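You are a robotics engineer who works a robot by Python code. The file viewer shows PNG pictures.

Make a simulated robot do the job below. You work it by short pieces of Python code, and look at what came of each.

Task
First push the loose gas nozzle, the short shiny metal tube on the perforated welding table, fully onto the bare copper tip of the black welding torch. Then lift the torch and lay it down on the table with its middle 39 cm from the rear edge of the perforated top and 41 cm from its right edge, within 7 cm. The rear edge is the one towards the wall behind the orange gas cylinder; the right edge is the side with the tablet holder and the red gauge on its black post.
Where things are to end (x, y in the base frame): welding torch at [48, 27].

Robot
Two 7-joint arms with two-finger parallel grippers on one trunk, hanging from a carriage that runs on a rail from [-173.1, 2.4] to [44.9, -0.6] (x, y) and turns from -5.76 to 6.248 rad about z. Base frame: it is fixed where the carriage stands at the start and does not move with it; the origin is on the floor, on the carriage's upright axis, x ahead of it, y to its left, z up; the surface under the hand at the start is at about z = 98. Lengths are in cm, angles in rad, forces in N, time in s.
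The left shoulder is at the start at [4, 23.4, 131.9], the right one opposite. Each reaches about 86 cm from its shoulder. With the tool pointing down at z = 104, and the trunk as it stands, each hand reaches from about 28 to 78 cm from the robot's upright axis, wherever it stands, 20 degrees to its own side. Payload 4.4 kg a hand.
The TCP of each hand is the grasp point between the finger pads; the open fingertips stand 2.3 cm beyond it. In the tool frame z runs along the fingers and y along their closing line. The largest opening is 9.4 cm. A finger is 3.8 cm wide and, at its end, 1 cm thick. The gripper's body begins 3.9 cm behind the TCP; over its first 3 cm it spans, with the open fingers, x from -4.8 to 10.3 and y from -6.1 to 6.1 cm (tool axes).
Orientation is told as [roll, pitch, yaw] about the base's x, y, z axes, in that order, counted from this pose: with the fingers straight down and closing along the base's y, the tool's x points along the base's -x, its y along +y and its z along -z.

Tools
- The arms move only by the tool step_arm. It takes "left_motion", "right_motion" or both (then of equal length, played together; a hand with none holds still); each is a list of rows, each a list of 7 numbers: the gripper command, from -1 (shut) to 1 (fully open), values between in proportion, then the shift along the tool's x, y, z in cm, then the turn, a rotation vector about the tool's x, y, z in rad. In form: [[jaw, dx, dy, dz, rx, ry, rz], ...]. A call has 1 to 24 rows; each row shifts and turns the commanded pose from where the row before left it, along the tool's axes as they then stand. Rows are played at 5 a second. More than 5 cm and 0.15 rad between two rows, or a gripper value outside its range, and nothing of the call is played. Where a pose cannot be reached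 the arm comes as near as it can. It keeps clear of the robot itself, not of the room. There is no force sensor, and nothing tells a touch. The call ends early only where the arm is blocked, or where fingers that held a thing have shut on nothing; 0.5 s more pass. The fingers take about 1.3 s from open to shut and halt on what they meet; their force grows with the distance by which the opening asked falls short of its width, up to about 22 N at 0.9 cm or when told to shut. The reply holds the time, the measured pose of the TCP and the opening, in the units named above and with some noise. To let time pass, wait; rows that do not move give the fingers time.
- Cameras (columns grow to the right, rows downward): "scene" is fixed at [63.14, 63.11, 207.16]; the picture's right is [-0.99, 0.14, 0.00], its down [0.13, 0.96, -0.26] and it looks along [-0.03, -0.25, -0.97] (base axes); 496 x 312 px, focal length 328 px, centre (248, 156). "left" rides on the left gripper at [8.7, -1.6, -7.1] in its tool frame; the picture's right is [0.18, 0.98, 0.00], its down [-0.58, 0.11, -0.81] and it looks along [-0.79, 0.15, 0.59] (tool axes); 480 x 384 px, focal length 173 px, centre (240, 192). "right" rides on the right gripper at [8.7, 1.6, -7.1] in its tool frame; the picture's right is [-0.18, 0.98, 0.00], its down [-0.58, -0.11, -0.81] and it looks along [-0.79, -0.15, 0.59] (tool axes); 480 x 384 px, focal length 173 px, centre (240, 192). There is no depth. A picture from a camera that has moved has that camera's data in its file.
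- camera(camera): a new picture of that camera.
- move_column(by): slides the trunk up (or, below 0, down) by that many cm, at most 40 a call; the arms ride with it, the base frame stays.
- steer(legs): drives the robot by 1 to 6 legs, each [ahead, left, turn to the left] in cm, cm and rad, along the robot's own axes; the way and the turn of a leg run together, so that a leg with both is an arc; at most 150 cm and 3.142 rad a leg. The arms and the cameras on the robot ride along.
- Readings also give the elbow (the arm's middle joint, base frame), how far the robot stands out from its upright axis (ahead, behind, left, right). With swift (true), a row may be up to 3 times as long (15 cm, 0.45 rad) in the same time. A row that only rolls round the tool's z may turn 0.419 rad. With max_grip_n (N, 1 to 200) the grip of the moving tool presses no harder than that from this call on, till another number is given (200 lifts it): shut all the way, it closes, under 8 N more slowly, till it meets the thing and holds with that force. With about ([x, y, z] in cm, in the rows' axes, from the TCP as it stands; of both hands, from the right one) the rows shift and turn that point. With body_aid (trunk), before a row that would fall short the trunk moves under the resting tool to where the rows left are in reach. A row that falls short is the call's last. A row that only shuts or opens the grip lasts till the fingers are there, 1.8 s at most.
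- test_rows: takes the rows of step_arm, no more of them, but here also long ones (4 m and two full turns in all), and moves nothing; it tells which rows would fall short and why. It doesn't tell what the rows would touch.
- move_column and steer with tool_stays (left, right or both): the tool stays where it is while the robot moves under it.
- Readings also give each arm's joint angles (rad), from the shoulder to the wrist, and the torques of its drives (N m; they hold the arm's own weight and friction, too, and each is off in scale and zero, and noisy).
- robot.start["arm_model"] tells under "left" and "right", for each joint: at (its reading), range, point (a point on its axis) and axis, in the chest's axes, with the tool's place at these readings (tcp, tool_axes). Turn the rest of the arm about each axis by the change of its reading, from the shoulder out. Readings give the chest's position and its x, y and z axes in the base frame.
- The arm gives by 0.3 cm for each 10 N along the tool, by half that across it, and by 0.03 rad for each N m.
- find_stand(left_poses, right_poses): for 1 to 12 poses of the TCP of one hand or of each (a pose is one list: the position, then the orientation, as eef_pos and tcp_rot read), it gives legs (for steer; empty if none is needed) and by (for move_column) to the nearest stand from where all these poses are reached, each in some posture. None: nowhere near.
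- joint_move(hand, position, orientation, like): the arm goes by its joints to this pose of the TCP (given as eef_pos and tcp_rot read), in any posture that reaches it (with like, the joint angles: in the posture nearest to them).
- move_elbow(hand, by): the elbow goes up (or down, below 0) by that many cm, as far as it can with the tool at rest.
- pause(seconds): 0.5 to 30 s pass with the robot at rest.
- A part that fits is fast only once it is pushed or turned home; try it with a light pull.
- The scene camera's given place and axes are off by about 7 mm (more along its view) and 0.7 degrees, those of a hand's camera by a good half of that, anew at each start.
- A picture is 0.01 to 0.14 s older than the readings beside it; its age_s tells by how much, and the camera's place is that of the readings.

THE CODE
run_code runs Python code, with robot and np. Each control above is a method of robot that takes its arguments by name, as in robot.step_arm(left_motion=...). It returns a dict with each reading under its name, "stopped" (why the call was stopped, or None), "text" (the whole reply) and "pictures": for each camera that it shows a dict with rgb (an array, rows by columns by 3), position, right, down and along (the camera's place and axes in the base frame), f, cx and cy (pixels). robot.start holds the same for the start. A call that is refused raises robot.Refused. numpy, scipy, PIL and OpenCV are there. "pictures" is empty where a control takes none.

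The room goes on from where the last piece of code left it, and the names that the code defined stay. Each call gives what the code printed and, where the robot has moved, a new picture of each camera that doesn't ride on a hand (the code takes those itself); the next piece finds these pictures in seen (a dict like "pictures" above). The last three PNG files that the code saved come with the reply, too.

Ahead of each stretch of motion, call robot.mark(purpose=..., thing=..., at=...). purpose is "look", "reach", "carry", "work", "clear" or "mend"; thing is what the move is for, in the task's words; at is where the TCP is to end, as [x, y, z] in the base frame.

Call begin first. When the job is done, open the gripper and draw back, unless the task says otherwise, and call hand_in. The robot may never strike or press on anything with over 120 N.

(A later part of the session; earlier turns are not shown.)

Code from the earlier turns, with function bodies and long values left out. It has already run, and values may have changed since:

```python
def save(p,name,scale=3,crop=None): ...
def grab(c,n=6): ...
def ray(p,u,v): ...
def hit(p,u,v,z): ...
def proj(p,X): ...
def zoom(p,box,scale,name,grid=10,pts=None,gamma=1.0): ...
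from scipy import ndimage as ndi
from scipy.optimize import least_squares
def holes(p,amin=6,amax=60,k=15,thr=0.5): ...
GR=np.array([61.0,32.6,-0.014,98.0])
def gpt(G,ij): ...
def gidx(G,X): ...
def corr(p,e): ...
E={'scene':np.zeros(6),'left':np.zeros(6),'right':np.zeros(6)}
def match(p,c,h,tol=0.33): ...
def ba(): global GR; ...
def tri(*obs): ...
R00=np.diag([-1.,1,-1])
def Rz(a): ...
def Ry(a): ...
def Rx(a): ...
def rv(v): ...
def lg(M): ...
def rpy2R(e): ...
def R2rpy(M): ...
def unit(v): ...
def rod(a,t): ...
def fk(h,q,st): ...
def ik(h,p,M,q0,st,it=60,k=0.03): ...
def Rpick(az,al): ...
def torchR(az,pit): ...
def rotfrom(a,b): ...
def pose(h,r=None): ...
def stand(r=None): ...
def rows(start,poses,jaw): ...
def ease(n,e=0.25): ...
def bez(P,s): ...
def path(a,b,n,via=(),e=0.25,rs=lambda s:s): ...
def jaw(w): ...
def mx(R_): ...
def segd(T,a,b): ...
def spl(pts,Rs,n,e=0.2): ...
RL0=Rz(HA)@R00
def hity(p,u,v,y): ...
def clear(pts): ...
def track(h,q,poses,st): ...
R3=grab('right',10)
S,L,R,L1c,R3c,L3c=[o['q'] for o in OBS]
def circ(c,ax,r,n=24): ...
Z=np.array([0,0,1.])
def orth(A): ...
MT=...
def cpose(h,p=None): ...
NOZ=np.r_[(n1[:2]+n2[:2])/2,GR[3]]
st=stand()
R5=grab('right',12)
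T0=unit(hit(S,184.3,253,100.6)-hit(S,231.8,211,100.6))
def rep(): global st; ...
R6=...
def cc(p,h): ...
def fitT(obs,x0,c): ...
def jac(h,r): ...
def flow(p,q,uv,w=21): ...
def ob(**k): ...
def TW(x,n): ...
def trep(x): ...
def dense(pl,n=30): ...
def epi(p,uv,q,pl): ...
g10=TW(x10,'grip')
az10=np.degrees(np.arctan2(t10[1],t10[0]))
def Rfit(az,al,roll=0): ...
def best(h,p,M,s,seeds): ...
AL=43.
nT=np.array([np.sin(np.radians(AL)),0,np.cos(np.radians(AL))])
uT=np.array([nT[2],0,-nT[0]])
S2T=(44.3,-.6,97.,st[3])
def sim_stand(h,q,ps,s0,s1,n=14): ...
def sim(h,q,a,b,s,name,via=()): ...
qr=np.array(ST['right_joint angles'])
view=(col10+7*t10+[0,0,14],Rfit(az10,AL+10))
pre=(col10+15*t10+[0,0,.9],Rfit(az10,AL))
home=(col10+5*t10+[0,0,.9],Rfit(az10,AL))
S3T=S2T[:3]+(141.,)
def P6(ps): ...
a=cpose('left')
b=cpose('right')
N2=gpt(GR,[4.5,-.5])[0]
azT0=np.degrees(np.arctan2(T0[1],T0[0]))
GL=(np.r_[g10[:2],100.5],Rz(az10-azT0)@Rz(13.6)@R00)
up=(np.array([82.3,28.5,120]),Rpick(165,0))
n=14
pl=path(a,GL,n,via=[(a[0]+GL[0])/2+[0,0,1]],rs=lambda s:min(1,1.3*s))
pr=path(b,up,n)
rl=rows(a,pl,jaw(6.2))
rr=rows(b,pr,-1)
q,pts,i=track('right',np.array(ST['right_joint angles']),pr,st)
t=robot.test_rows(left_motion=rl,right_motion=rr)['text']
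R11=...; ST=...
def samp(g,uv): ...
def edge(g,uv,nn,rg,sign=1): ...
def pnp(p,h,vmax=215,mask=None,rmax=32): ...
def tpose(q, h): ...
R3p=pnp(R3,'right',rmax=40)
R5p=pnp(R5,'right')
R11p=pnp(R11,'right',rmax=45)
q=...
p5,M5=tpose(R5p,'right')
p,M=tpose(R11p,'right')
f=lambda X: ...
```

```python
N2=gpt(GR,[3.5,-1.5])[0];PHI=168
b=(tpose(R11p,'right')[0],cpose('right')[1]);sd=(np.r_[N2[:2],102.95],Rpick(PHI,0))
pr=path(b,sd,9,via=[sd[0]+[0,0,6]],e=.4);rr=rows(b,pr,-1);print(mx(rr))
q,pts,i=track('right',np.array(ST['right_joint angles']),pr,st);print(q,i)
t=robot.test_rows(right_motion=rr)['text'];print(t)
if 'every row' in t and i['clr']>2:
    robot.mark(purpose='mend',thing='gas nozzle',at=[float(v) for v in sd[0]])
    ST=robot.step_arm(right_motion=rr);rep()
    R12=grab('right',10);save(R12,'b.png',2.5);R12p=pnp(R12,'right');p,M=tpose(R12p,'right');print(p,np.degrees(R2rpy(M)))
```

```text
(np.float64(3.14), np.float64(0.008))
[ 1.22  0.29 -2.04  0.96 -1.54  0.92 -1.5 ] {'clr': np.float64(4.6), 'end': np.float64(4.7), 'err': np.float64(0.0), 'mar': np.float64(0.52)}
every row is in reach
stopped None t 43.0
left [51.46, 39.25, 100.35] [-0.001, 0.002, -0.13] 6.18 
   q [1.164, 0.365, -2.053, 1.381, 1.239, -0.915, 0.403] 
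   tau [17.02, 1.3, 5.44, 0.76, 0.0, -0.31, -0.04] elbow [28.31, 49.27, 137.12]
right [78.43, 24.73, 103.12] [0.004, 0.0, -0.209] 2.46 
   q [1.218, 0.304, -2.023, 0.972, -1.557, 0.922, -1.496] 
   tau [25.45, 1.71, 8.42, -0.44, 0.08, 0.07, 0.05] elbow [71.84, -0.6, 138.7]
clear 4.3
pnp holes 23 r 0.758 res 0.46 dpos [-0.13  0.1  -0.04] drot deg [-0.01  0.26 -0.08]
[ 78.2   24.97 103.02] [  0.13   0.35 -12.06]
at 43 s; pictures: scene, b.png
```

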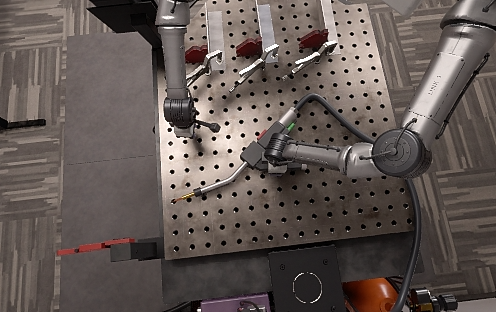

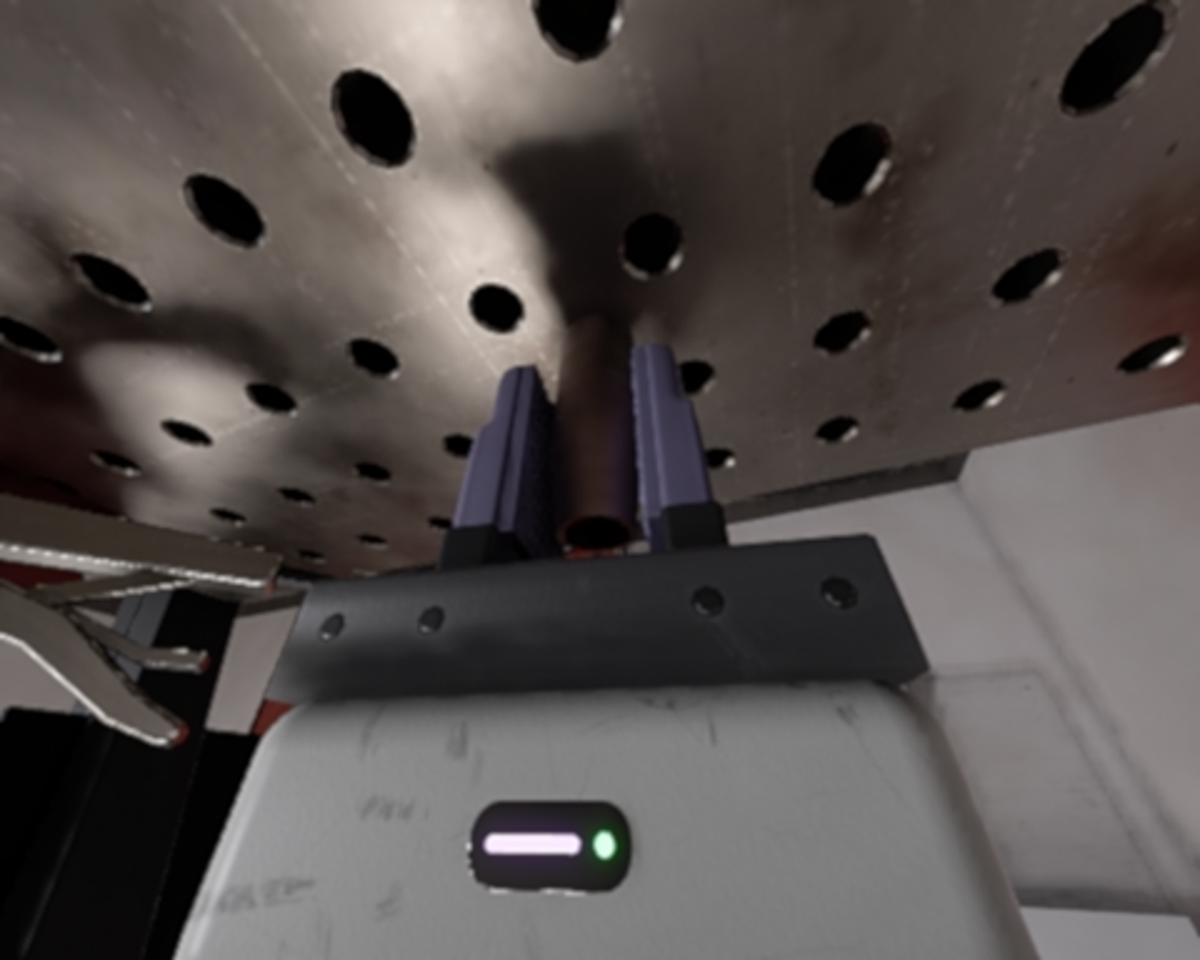

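```python
b=(tpose(R12p,'right')[0],Rpick(PHI,0));NB=np.r_[b[0][:2],GR[3]]
M=Rpick(PHI,-AL);rg=(NB-M@(4.5*nT-.9*uT),M)
pr=path(b,rg,8,e=.2);rr=[[jaw(3.9),0,0,0,0,0,0]]+rows(b,pr,jaw(3.9));print(mx(rr))
q,pts,i=track('right',np.array(ST['right_joint angles']),pr,st);print(q,i)
t=robot.test_rows(right_motion=rr)['text'];print(t)
if 'every row' in t and i['clr']>2:
    robot.mark(purpose='mend',thing='gas nozzle',at=[float(v) for v in rg[0]])
    ST=robot.step_arm(right_motion=rr);rep()
    R13=grab('right',12);save(R13,'b.png',2.5);R13p=pnp(R13,'right');p,M=tpose(R13p,'right');print(p,np.degrees(R2rpy(M)),rg[0])
    zoom(R13,(170,90,310,235),7,'a.png',gamma=.5,pts=proj(R13p,np.r_[circ(NB,Z,1.22),circ(NB+7.2*Z,Z,1.0),circ(NB+4.6*Z,Z,1.22)]))
```

```text
(np.float64(0.17), np.float64(0.108))
[ 1.26  0.07 -2.41  1.06 -2.19  1.16 -0.69] {'clr': np.float64(4.8), 'end': np.float64(11.1), 'err': np.float64(0.0), 'mar': np.float64(0.16)}
every row is in reach
stopped None t 46.4
left [51.46, 39.24, 100.35] [-0.001, 0.002, -0.131] 6.18 
   q [1.164, 0.365, -2.053, 1.381, 1.239, -0.915, 0.401] 
   tau [18.46, 0.86, 5.41, 1.13, -0.03, -0.23, 0.03] elbow [28.23, 49.37, 137.18]
right [77.51, 24.92, 102.35] [0.001, -0.754, -0.209] 3.85 
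   q [1.19, 0.138, -2.222, 1.068, -2.34, 1.243, -0.756] 
   tau [22.77, 1.2, 7.22, -0.96, -0.39, 0.8, 0.1] elbow [67.81, 4.23, 137.08]
clear 8.5
pnp holes 6 r 0.716 res 0.44 dpos [-0.11  0.18 -0.2 ] drot deg [-0.34 -0.58 -0.04]
[ 77.22  25.11 102.16] [ -0.2  -43.82 -11.74] [ 77.32  25.16 102.31]
at 46 s; pictures: scene, b.png, a.png
```

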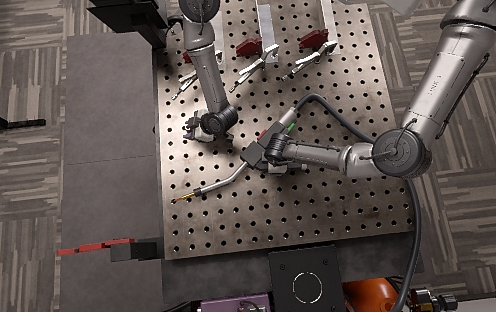

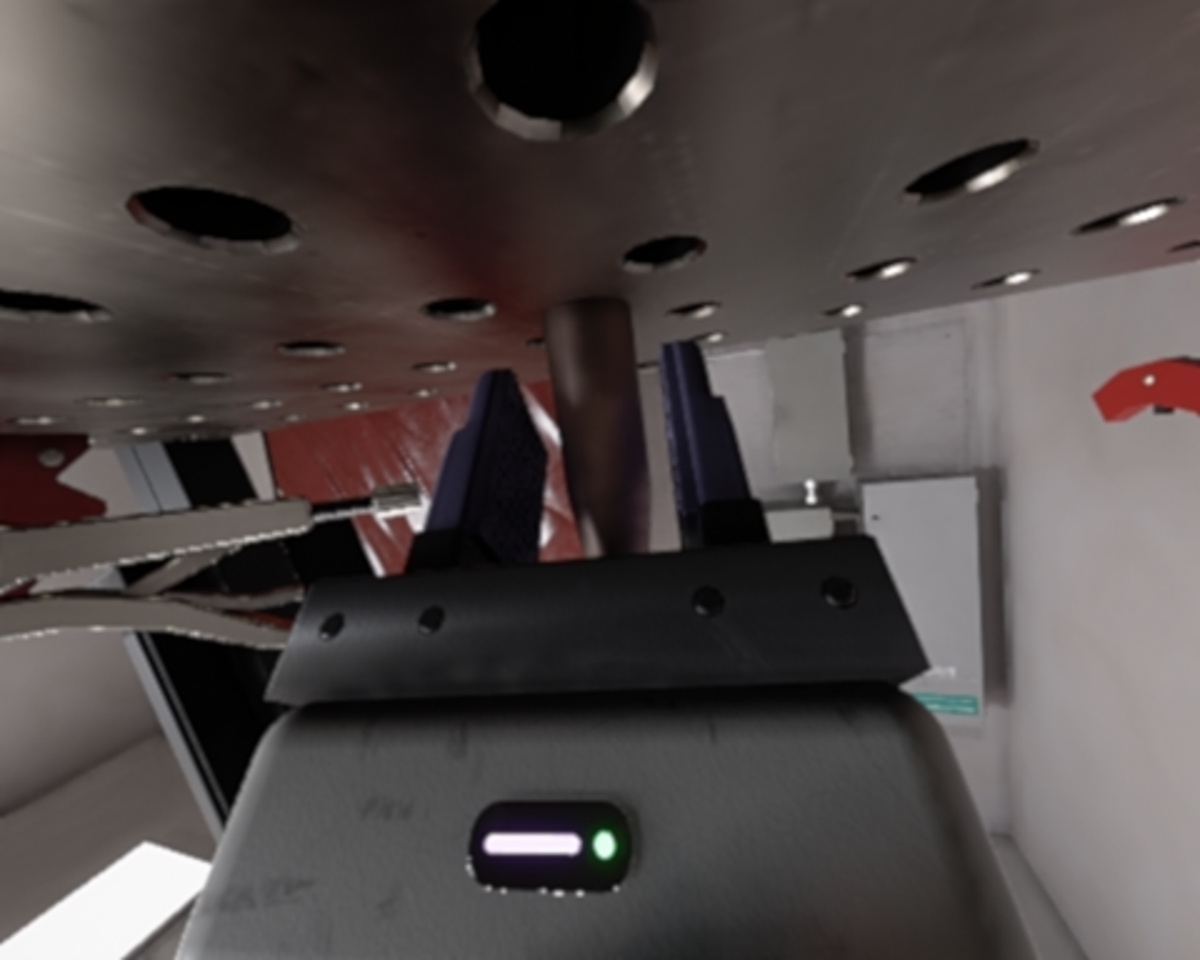

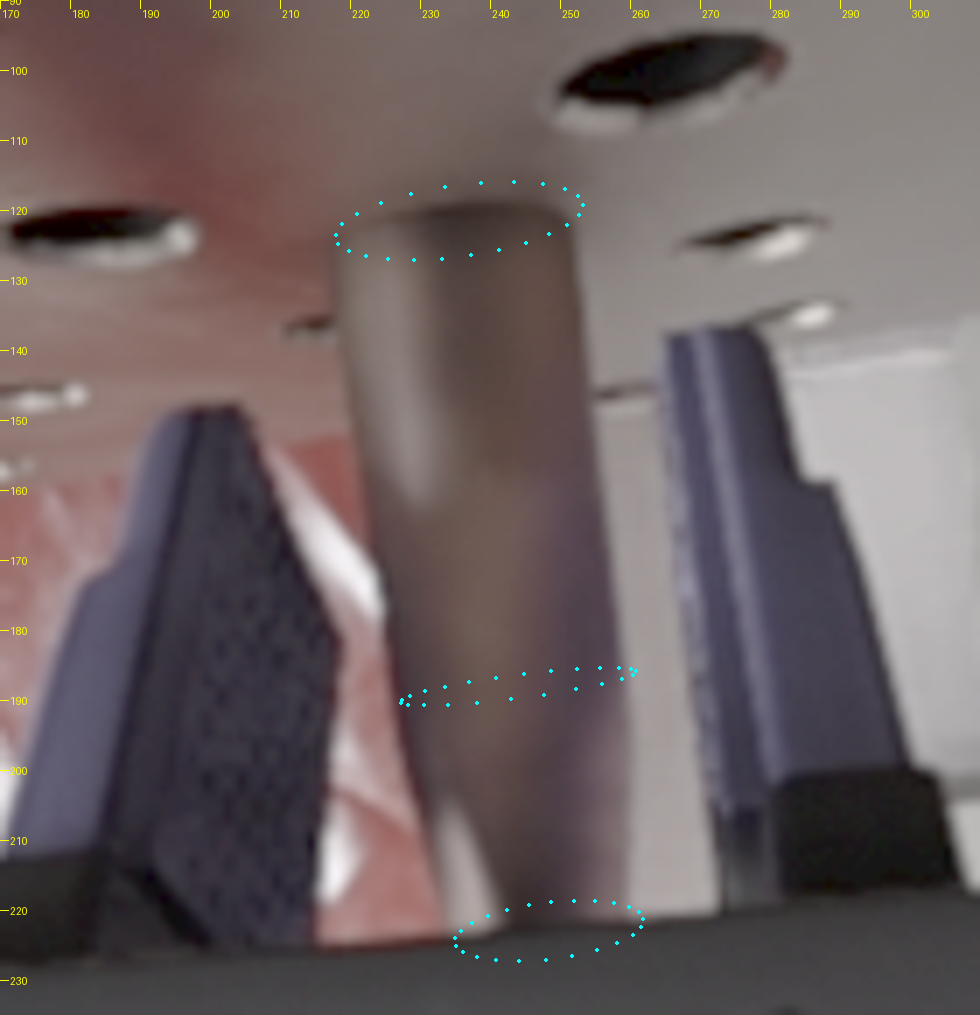

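```python
ST=robot.step_arm(right_motion=[[-1,0,0,0,0,0,0]]);rep();ST14=ST
R14=grab('right',16);R14p=pnp(R14,'right',rmax=40);p,M=tpose(R14p,'right');print(p,np.degrees(R2rpy(M)),np.degrees(R2rpy(cpose('right')[1])))
zoom(R14,(170,90,310,235),7,'a.png',gamma=.5,pts=proj(R14p,np.r_[circ(NB+.17*Z,Z,1.2),circ(NB+7.2*Z,Z,1.0),circ(NB+4.6*Z,Z,1.2)]))
b=cpose('right');qr=np.array(ST['right_joint angles'])
for tgt in [(np.array([78,27,110.]),Rz(-5)@Ry(-15)@R00),(np.array([78,30,112.]),Rz(0)@Ry(0)@R00),(np.array([79,34,112.]),Rz(0)@Ry(-10)@R00),(np.array([75,30,112.]),Rz(0)@Ry(15)@R00)]:
    q=sim('right',qr,b,tgt,st,'lift',[b[0]+[0,0,6]]);q=sim_stand('right',q,tgt,st,S2T);q=sim('right',q,tgt,view,S2T,'view')
```

```text
stopped None t 47.2
left [51.46, 39.24, 100.35] [-0.001, 0.002, -0.131] 6.18 
   q [1.164, 0.365, -2.053, 1.381, 1.239, -0.915, 0.401] 
   tau [18.02, 1.13, 5.84, 0.78, 0.0, -0.16, 0.05] elbow [28.23, 49.37, 137.18]
right [77.53, 24.89, 102.34] [0.001, -0.754, -0.209] 2.42 
   q [1.19, 0.138, -2.222, 1.07, -2.342, 1.243, -0.754] 
   tau [23.3, 1.01, 7.2, -0.81, -0.26, 0.69, -0.04] elbow [68.06, 4.23, 137.13]
clear 8.5
pnp holes 4 r 0.744 res 0.41 dpos [ 0.06 -0.11  0.02] drot deg [0.91 1.45 0.46]
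[ 77.47  24.86 101.93] [  0.9  -41.59 -11.98] [  0.1  -43.2  -11.91]
   lift [ 1.34  0.32 -2.02  1.22 -1.91  1.08 -1.25] [ 73.1   -0.34 143.02] {'clr': 6.3, 'end': 6.3, 'err': 0.0, 'mar': 0.35}
  stand right [6.3, 5.6, 5.8, 6.7, 7.7, 8.7, 9.9, 11.3, 12.8, 14.0, 15.1, 16.3, 17.4, 18.6] [ 1.19  1.23 -2.2   2.29 -2.44  1.26  0.02] [ 99.62  23.54 145.4 ] 0.0 0.23
   view [ 1.29  1.24 -1.96  1.4  -0.77  1.03 -1.97] [ 99.61  24.28 147.42] {'clr': 18.6, 'end': 19.2, 'err': 0.0, 'mar': 0.24}
   lift [ 1.31  0.28 -1.87  1.02 -1.6   1.12 -1.66] [ 72.19   1.09 142.35] {'clr': 6.3, 'end': 6.9, 'err': 0.0, 'mar': 0.35}
  stand right [6.9, 5.6, 5.6, 6.4, 7.3, 8.3, 9.4, 10.6, 11.9, 13.3, 14.8, 15.9, 17.1, 18.3] [ 1.21  1.38 -2.1   2.26 -2.27  0.99 -0.33] [101.94  19.34 147.77] 0.0 0.26
   view [ 1.24  1.25 -1.89  1.4  -0.8   1.04 -1.95] [ 99.7   23.98 147.01] {'clr': 18.3, 'end': 19.0, 'err': 0.0, 'mar': 0.27}
   lift [ 1.31  0.15 -1.91  0.87 -1.72  1.1  -1.61] [ 69.52   5.27 142.07] {'clr': 7.0, 'end': 10.4, 'err': 0.0, 'mar': 0.35}
  stand right [10.4, 8.7, 8.3, 8.9, 10.0, 11.2, 12.5, 13.4, 14.3, 15.1, 16.1, 17.0, 18.0, 19.0] [ 1.3   1.26 -2.13  2.18 -2.24  1.15 -0.29] [100.15  23.27 147.46] 0.0 0.34
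   view [ 1.26  1.24 -1.92  1.4  -0.79  1.03 -1.96] [ 99.67  24.09 147.17] {'clr': 18.8, 'end': 19.1, 'err': 0.0, 'mar': 0.35}
   lift [ 1.26  0.28 -1.77  0.95 -1.39  1.22 -1.82] [ 71.67   0.96 140.67] {'clr': 5.4, 'end': 6.1, 'err': 0.0, 'mar': 0.35}
  stand right [6.1, 4.0, 3.5, 4.1, 4.9, 6.0, 7.1, 8.4, 9.9, 11.5, 13.3, 15.2, 16.6, 17.9] [ 1.09  1.4  -1.98  2.23 -2.12  0.74 -0.48] [102.34  18.1  147.46] 0.0 0.28
   view [ 1.17  1.25 -1.79  1.4  -0.84  1.06 -1.93] [ 99.82  23.53 146.37] {'clr': 17.9, 'end': 18.8, 'err': 0.0, 'mar': 0.3}
at 47 s; pictures: scene, a.png
```

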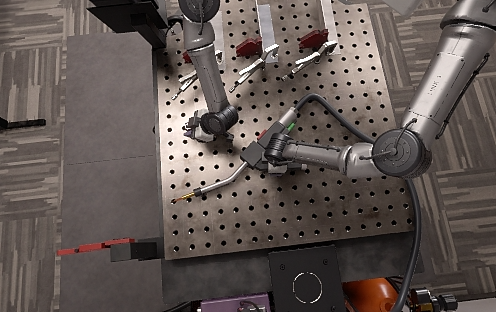

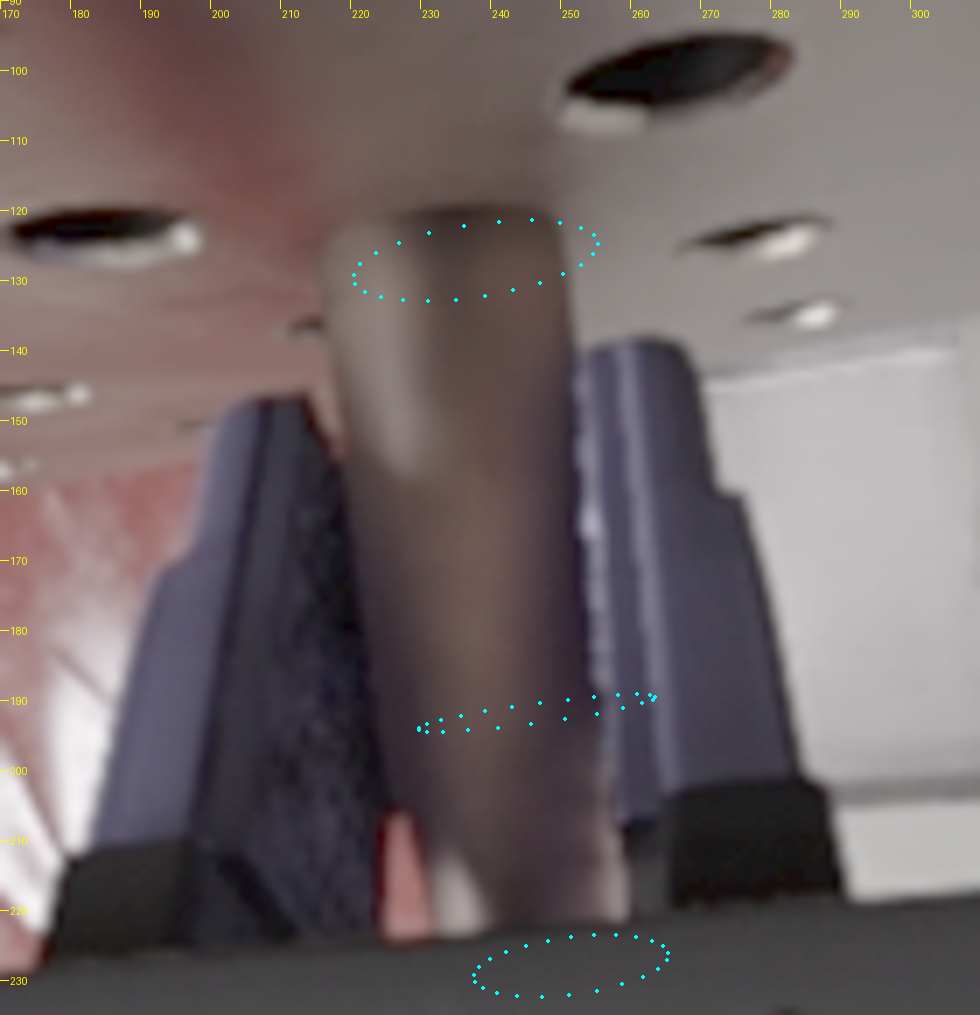

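```python
a=cpose('left');b=cpose('right');tgt=(np.array([79,34,112.]),Ry(-10)@R00)
n=8;pr=path(b,tgt,n,via=[b[0]+[0,0,7]],rs=lambda s:s**1.3);rr=rows(b,pr,-1);rl=rows(a,path(a,(a[0]+[0,0,.25],a[1]),n),jaw(6.2));print(mx(rr))
t=robot.test_rows(left_motion=rl,right_motion=rr)['text'];print(t)
if 'every row' in t:
    robot.mark(purpose='carry',thing='gas nozzle',at=[float(v) for v in pre[0]])
    ST=robot.step_arm(left_motion=rl,right_motion=rr);rep()
    q=sim_stand('right',np.array(ST['right_joint angles']),tgt,st,S2T)
    R15=grab('right',12);save(R15,'b.png',2.5)
```

```text
(np.float64(2.38), np.float64(0.11))
every row is in reach
stopped None t 49.3
left [51.45, 39.22, 100.43] [0.001, 0.004, -0.131] 6.18 
   q [1.169, 0.368, -2.054, 1.389, 1.236, -0.922, 0.407] 
   tau [19.03, 0.82, 6.73, 1.23, 0.04, 0.01, 0.02] elbow [28.45, 49.28, 137.26]
right [79.05, 33.9, 111.99] [-0.002, -0.173, 0.0] 2.42 
   q [1.306, 0.147, -1.901, 0.86, -1.728, 1.108, -1.613] 
   tau [27.42, 0.83, 7.69, -0.15, -0.1, 0.04, 0.09] elbow [69.5, 5.02, 141.63]
clear 10.4
  stand right [10.3, 8.5, 8.1, 8.7, 9.8, 11.0, 12.3, 13.3, 14.1, 15.0, 16.0, 17.0, 17.9, 18.9] [ 1.29  1.27 -2.12  2.18 -2.24  1.15 -0.3 ] [100.19  23.16 147.35] 0.0 0.34
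at 49 s; pictures: scene, b.png
```

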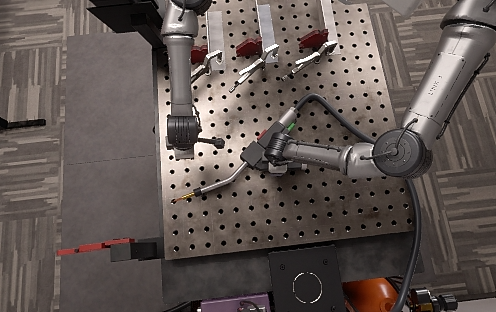

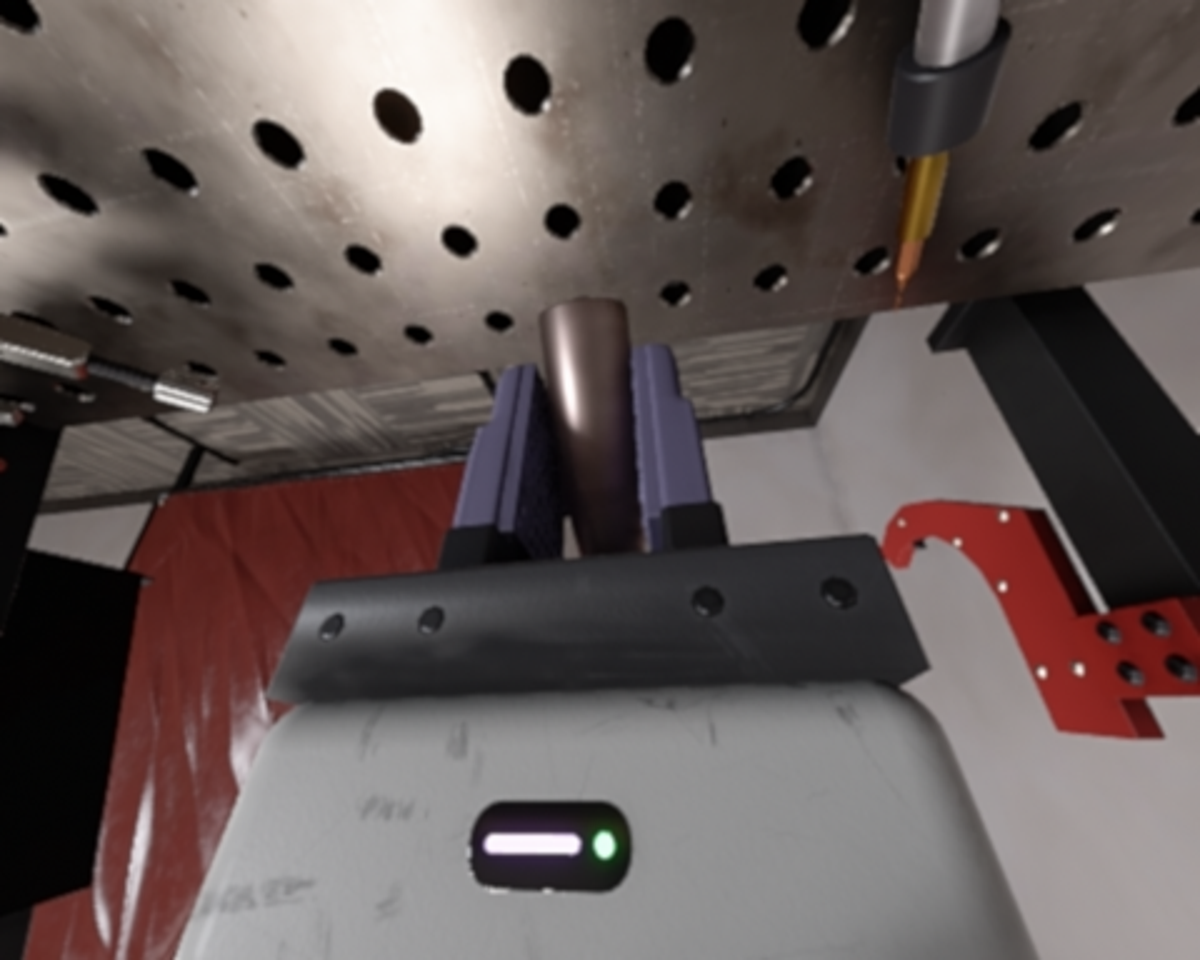

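```python
R15p=pnp(R15,'right',rmax=40)
zoom(R15,(340,100,480,310),5,'a.png',gamma=.6)
zoom(R15,(335,0,425,130),8,'b.png',gamma=.6)
zoom(R11,(390,0,480,210),5,'c.png',gamma=.6)
print('pins',tri((R15p,361,209),(R11p,441,168.5),(R,419.7,189.2)),tri((R15p,383.5,217),(R11p,479,160.5),(R,442.3,186.7)),tri((R15p,401.5,206.5),(R,457,175)),tri((R15p,401,234.5),(R,459.5,192.5)),tri((R15p,417,269),(R,475,209)))
for z in [104,110,116,122]: print(z,hit(S,57,250,z),hit(S,79,245,z),hit(S,105,240.5,z),hit(S,130,238.3,z),hit(S,134.5,238.5,z),hit(S,130.5,243,z))
print(hit(S,156,242.5,94.5))
```

```text
pnp holes 25 r 0.76 res 0.36 dpos [-0.13  0.37 -0.12] drot deg [-0.27 -0.12 -0.25]
pins (array([114.12,  58.35, 102.7 ]), [0.06, 0.12, 0.14]) (array([107.25,  58.47, 107.  ]), [0.05, 0.1, 0.09]) (array([101.77,  58.74, 106.9 ]), [0.1, 0.1]) (array([104.7 ,  58.65, 111.11]), [0.11, 0.11]) (array([104.73,  58.71, 116.71]), [0.06, 0.06])
104 [120.42  58.19 104.  ] [113.89  57.59 104.  ] [106.12  57.28 104.  ] [ 98.63  57.6  104.  ] [ 97.28  57.83 104.  ] [ 98.53  58.99 104.  ]
110 [117.03  58.48 110.  ] [110.88  57.91 110.  ] [103.57  57.62 110.  ] [ 96.52  57.93 110.  ] [ 95.25  58.14 110.  ] [ 96.43  59.23 110.  ]
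116 [113.63  58.77 116.  ] [107.87  58.24 116.  ] [101.02  57.97 116.  ] [ 94.41  58.25 116.  ] [ 93.23  58.46 116.  ] [ 94.32  59.48 116.  ]
122 [110.23  59.06 122.  ] [104.86  58.56 122.  ] [ 98.46  58.31 122.  ] [ 92.3   58.58 122.  ] [ 91.2   58.77 122.  ] [ 92.22  59.72 122.  ]
[93.54 59.52 94.5 ]
at 49 s; pictures: a.png, b.png, c.png
```

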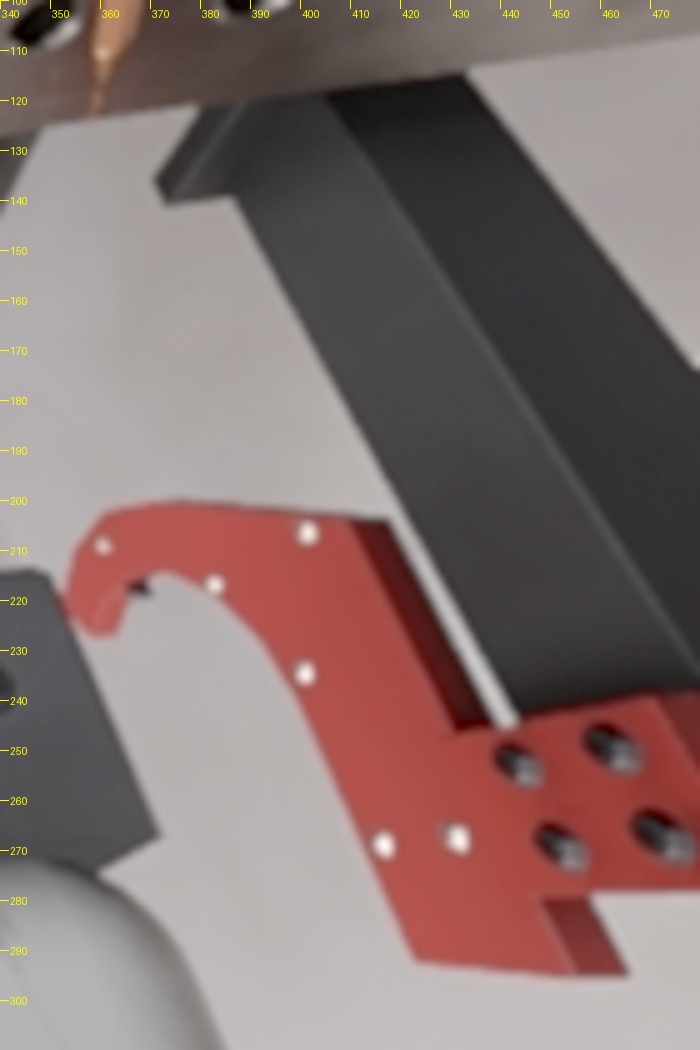

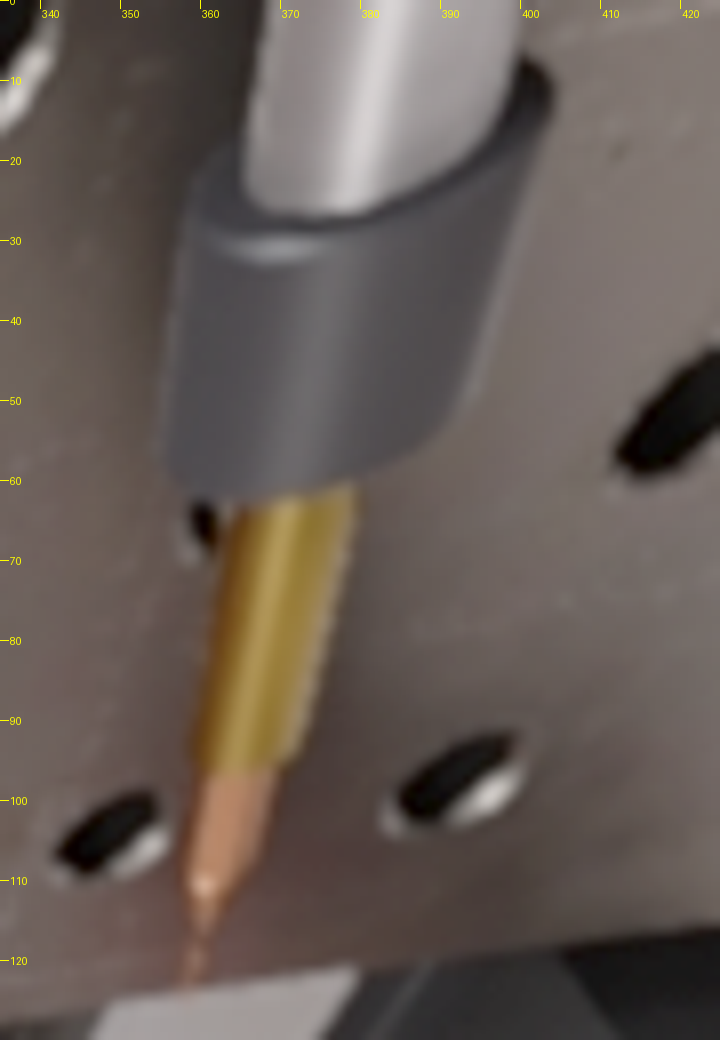

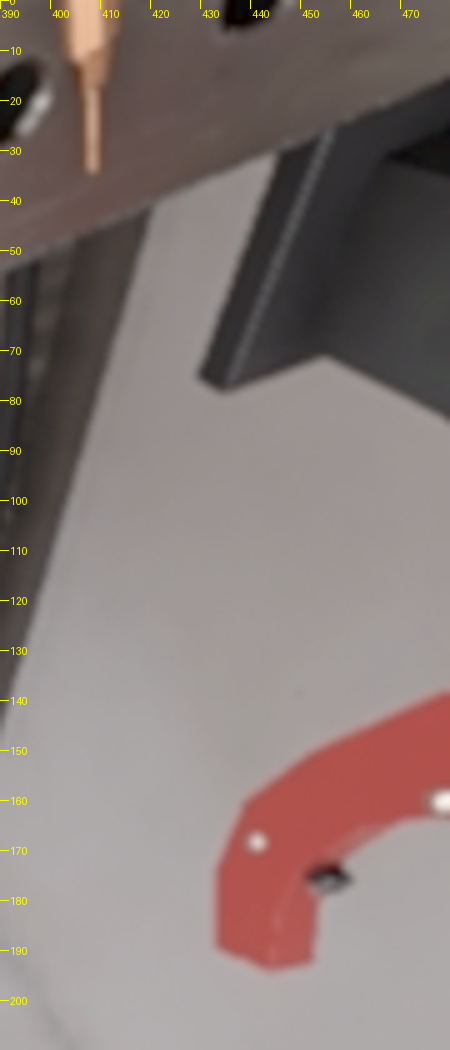

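```python
robot.mark(purpose='carry',thing='gas nozzle',at=[float(v) for v in pre[0]])
ST=robot.steer(legs=[[8.3,-21.7,0.995]],tool_stays='both');rep();print(ST['text'][-400:])
L16=grab('left',8);R16=grab('right',12);save(L16,'a.png',2);save(R16,'b.png',2)
```

```text
stopped None t 57.8
left [51.65, 39.07, 100.6] [0.003, 0.002, -0.13] 6.18 
   q [1.121, -0.15, -2.133, 1.222, 1.253, -0.993, -0.215] 
   tau [17.77, -4.16, 6.85, 1.29, -0.01, -0.03, 0.02] elbow [25.27, 34.11, 135.64]
right [79.2, 33.87, 111.95] [0.001, -0.175, -0.01] 2.42 
   q [1.267, 1.262, -2.087, 2.171, -2.243, 1.162, -0.3] 
   tau [10.12, 5.48, 8.38, 3.34, -0.04, 0.41, 0.01] elbow [100.62, 22.97, 146.81]
clear 18.8
gles: [1.267, 1.262, -2.087, 2.171, -2.243, 1.162, -0.3]
right_joint torques: [10.12, 5.48, 8.38, 3.34, -0.04, 0.41, 0.01]
right_elbow: [100.62, 22.97, 146.81]
trunk travel left (down, up): [-66.5, 10.5]
robot x, y, heading: [44.13, -0.39, 1.681]
stands out: [45.2, 9.4, 30.0, 66.0]
chest position: [44.43, -0.49, 152.83]
chest axes: [[-0.1117, 0.9937, 0.0], [-0.9937, -0.1117, 0.0], [0.0, 0.0, 1.0]]
at 58 s; pictures: scene, a.png, b.png
```

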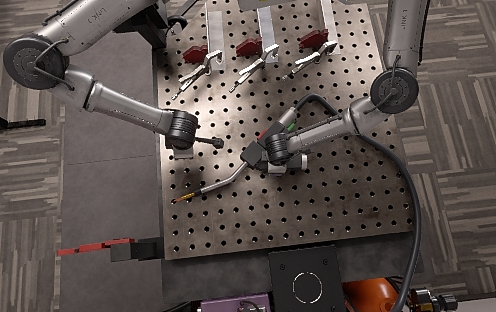

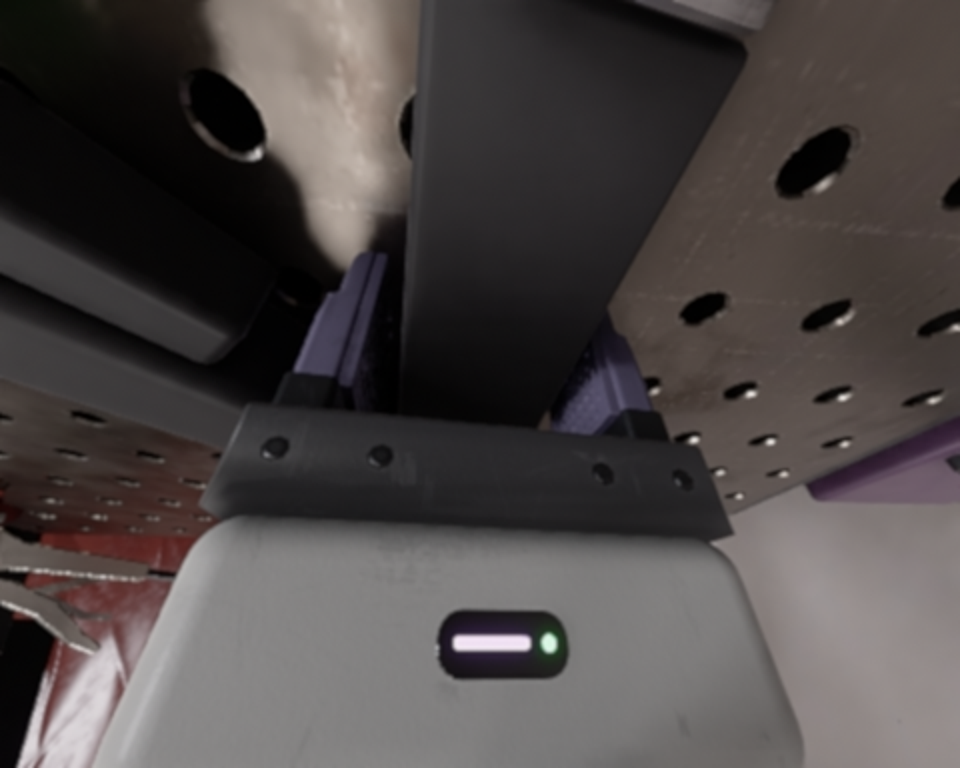

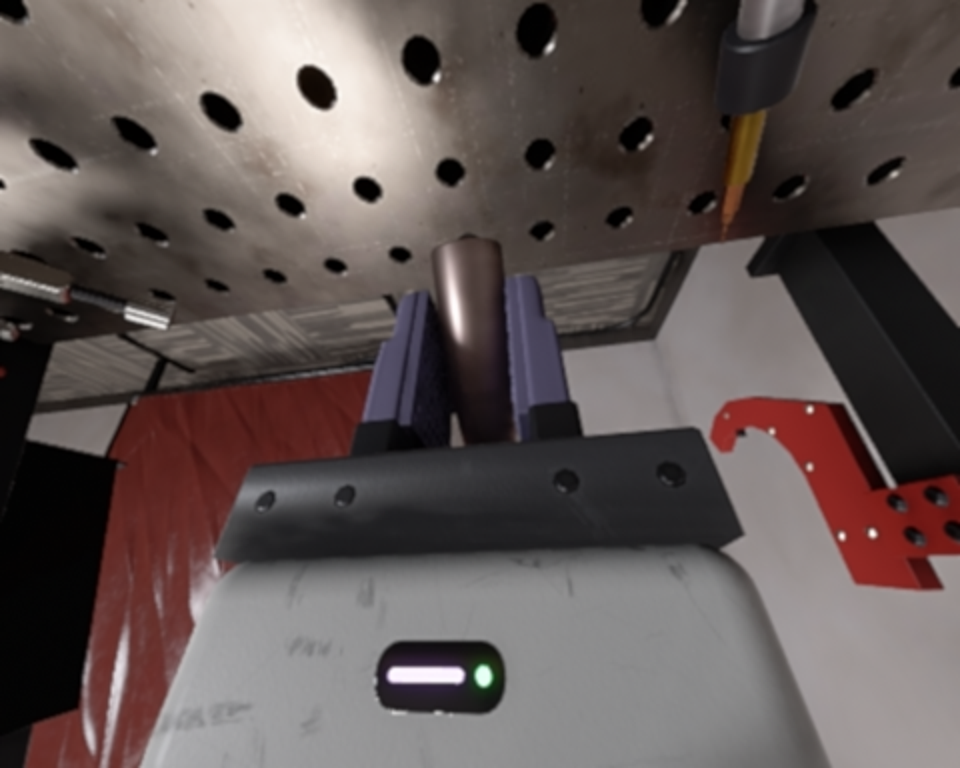

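```python
s3=st[:3]+(st[3]-11,)
sim_stand('right',np.array(ST['right_joint angles']),cpose('right'),st,s3,5);sim_stand('left',np.array(ST['left_joint angles']),cpose('left'),st,s3,5)
ST=robot.move_column(by=-11,tool_stays='both');rep()
if not ST['stopped']:
    robot.mark(purpose='reach',thing='welding torch',at=[float(v) for v in GL[0]])
    ST=robot.step_arm(left_motion=[[-1,0,0,0,0,0,0]]);rep();ST17=ST
    L17=grab('left',10);R17=grab('right',16);S17=grab('scene',12);save(L17,'a.png',2);save(R17,'b.png',2.5)
    zoom(R17,(130,0,340,130),6,'c.png',gamma=.6)
```

```text
stand right [18.8, 16.7, 14.8, 12.9, 11.2] [ 1.47  1.42 -1.99  2.37 -2.03  1.39 -0.41] [102.66  18.6  139.74] 0.0 0.15
  stand left  [ 1.33 -0.08 -2.04  1.52  1.32 -1.13 -0.1 ] [ 22.5   36.97 131.53] 0.0 0.32
stopped None t 60.0
left [51.67, 39.26, 100.62] [0.003, 0.002, -0.13] 6.18 
   q [1.326, -0.08, -2.037, 1.517, 1.321, -1.127, -0.098] 
   tau [17.9, -2.44, 7.4, 1.08, 0.0, 0.06, 0.05] elbow [22.41, 36.69, 131.46]
right [79.22, 33.85, 112.0] [0.001, -0.175, -0.008] 2.42 
   q [1.461, 1.421, -1.97, 2.368, -2.035, 1.396, -0.414] 
   tau [9.52, 2.88, 8.92, 2.74, -0.13, 0.18, 0.13] elbow [102.69, 18.52, 139.64]
clear 11.1
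stopped None t 61.2
left [51.63, 39.31, 100.58] [0.004, 0.004, -0.126] 4.91 
   q [1.325, -0.08, -2.037, 1.515, 1.321, -1.127, -0.098] 
   tau [17.02, -2.91, 8.22, 1.47, 0.27, 0.25, 0.05] elbow [22.41, 36.69, 131.46]
right [79.19, 33.9, 111.94] [0.001, -0.175, -0.008] 2.42 
   q [1.459, 1.419, -1.97, 2.368, -2.035, 1.395, -0.412] 
   tau [9.14, 2.96, 9.4, 2.77, 0.12, 0.37, -0.05] elbow [102.83, 18.45, 139.52]
clear 11.2
at 61 s; pictures: scene, a.png, b.png, c.png
```

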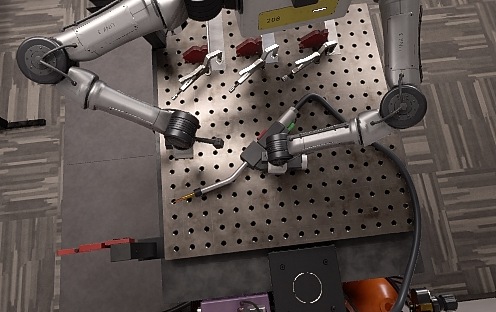

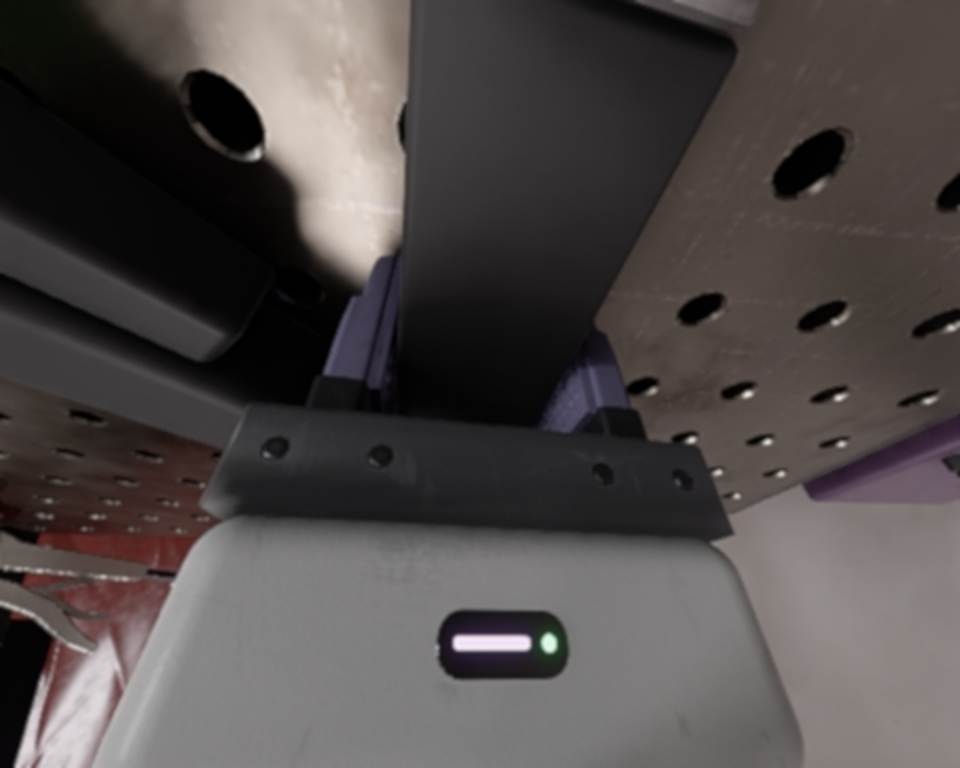

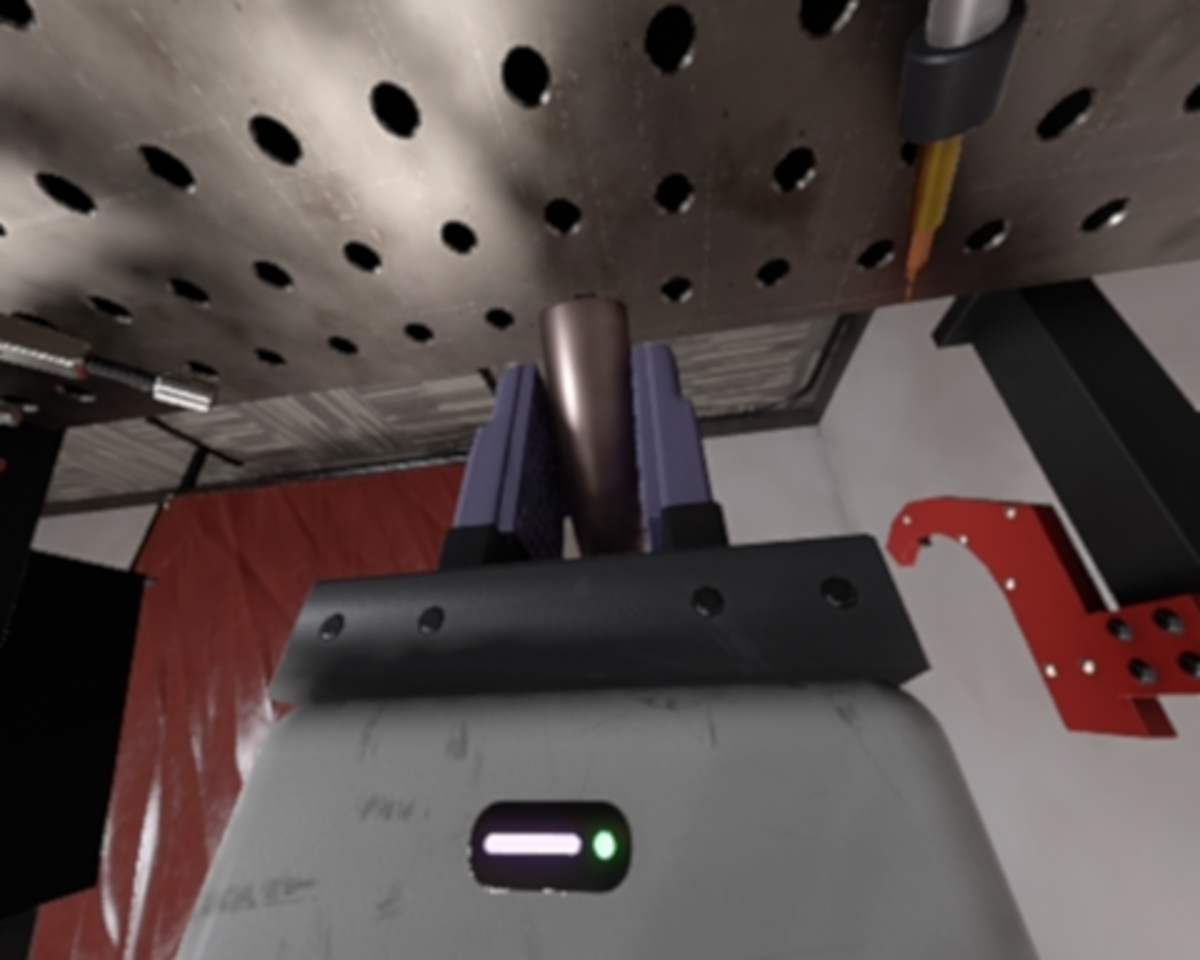

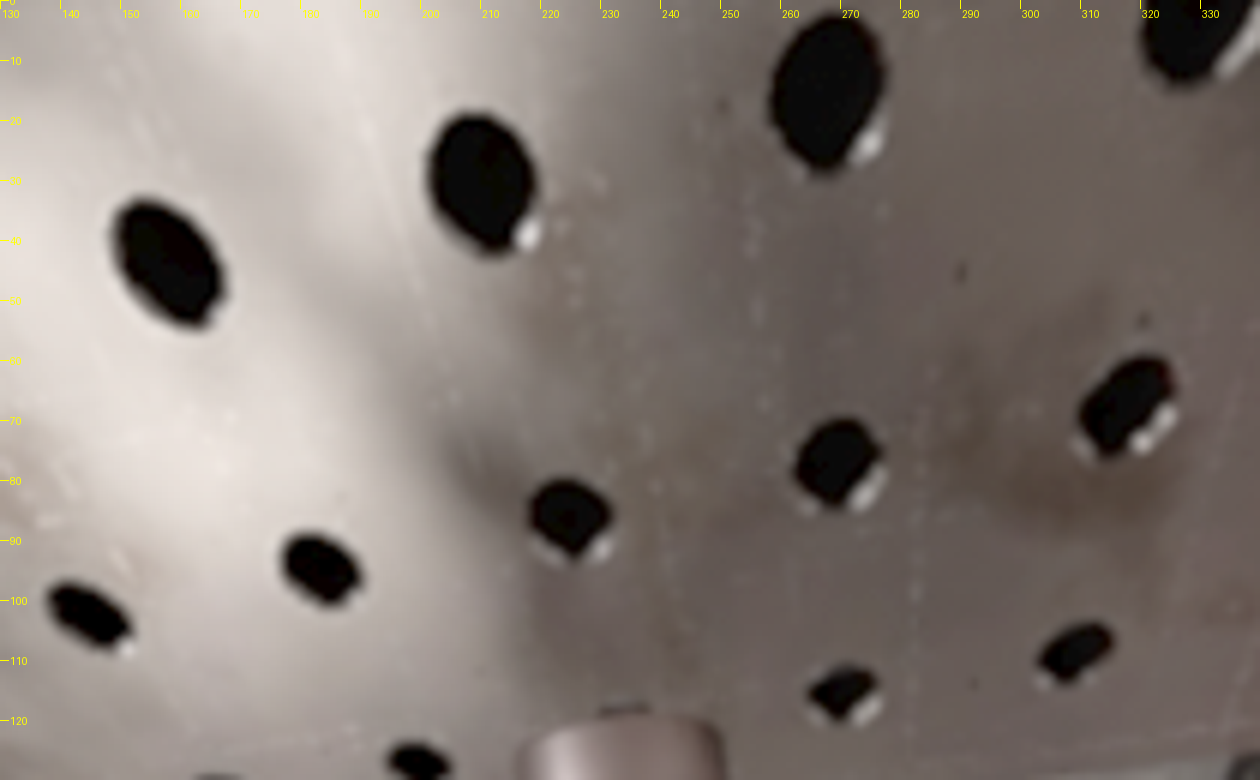

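```python
def AX(z): return np.array([z['right'],z['down'],z['along']]).T
def pnp(p,h,vmax=215,rmax=40,rr=0.80,verbose=True,fixr=True):
    q=cc(p,h);g=p['rgbf'].mean(2)
    ij=np.array([[i,j] for i in range(-10,6) for j in range(-6,7)]);C=gpt(GR,ij)
    C=C[((C-q['position'])@q['along']>2)&(np.linalg.norm(C-q['position'],axis=1)<rmax)];u=proj(q,C);C=C[(u[:,0]>4)&(u[:,0]<476)&(u[:,1]>4)&(u[:,1]<vmax)]
    th=np.linspace(0,2*np.pi,24,endpoint=False);U=np.c_[np.cos(th),np.sin(th),0*th];C0=C
    for rg in [6,4,2.5,2]:
        ins=np.percentile(samp(g,proj(q,C0[:,None]+.4*U)),25,axis=1);out=np.percentile(samp(g,proj(q,C0[:,None]+1.4*U)),30,axis=1);C=C0[ins<.55*out]
        Cs=np.repeat(C,24,0);Us=np.tile(U,(len(C),1));v=q['position']-Cs;v/=np.linalg.norm(v,axis=1,keepdims=True)
        k=(v*Us).sum(1)>0.08;Cs,Us=Cs[k],Us[k];Ts=np.c_[-Us[:,1],Us[:,0],Us[:,2]]
        uv=proj(q,Cs+rr*Us);tg=proj(q,Cs+rr*Us+.01*Ts)-uv;nn=np.c_[tg[:,1],-tg[:,0]];nn/=np.linalg.norm(nn,axis=1,keepdims=True);nn*=np.sign(((uv-proj(q,Cs))*nn).sum(1))[:,None]
        off,sg=edge(g,uv,nn,rg);ok=(sg>5)&(uv.min(1)>3)&(uv[:,0]<477);tgt=uv+off[:,None]*nn
        q0=cc(p,h)
        s=least_squares(lambda x:np.r_[((proj(corr(q0,x[:6]),Cs+(rr if fixr else x[6])*Us)-tgt)*nn).sum(1)[ok],x[:3]/1.5,x[3:6]/.015],np.r_[AX(q0).T@(q['position']-q0['position']),lg(AX(q0).T@AX(q)),rr],loss='cauchy',f_scale=.4)
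        q=corr(q0,s.x[:6]);rr=s.x[6]
    if verbose: print('pnp holes',len(C),'r',round(rr,3),'res',np.median(np.abs(s.fun)).round(2),'dpos',q['position']-q0['position'],'drot deg',np.degrees(lg(AX(q)@AX(q0).T)),'camframe',s.x[:3],np.degrees(s.x[3:6]))
    return q
for p in [R3,R5,R6,R11,R12,R13,R14,R15,R17]: pnp(p,'right',fixr=False)
```

```text
pnp holes 28 r 0.789 res 0.11 dpos [ 0.04 -0.12 -0.04] drot deg [ 0.33  0.06 -0.08] camframe [0.05 0.04 0.12] [ 0.33 -0.11 -0.01]
pnp holes 18 r 0.811 res 0.16 dpos [ 0.08 -0.1  -0.1 ] drot deg [ 0.42  0.14 -0.22] camframe [ 0.09 -0.03  0.13] [ 0.39 -0.29 -0.04]
pnp holes 25 r 0.768 res 0.11 dpos [-0.11 -0.28  0.08] drot deg [ 0.55  0.07 -0.23] camframe [-0.07  0.24  0.19] [ 0.54 -0.27  0.02]
pnp holes 23 r 0.791 res 0.09 dpos [ 0.11  0.06 -0.06] drot deg [-0.    0.61 -0.15] camframe [ 0.1 -0.   0.1] [ 0.55 -0.28 -0.12]
pnp holes 24 r 0.851 res 0.2 dpos [-0.17  0.13 -0.19] drot deg [-0.11  0.08 -0.12] camframe [ 0.05 -0.28 -0.06] [ 0.03 -0.17 -0.04]
pnp holes 13 r 0.894 res 0.22 dpos [-0.08  0.18 -0.24] drot deg [-0.08 -0.14 -0.1 ] camframe [ 0.11 -0.24 -0.16] [-0.17 -0.08 -0.04]
pnp holes 12 r 0.889 res 0.18 dpos [-0.09  0.16 -0.25] drot deg [-0.05 -0.11 -0.09] camframe [ 0.09 -0.25 -0.17] [-0.13 -0.08 -0.02]
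pnp holes 25 r 0.821 res 0.17 dpos [-0.02  0.31 -0.12] drot deg [-0.17  0.26 -0.24] camframe [ 0.29 -0.15 -0.01] [ 0.21 -0.32 -0.08]
pnp holes 26 r 0.826 res 0.15 dpos [ 0.02  0.1  -0.1 ] drot deg [-0.11  0.13 -0.13] camframe [ 0.1  -0.09  0.04] [ 0.1  -0.18 -0.06]
at 61 s; pictures: none, as the robot has not moved
```

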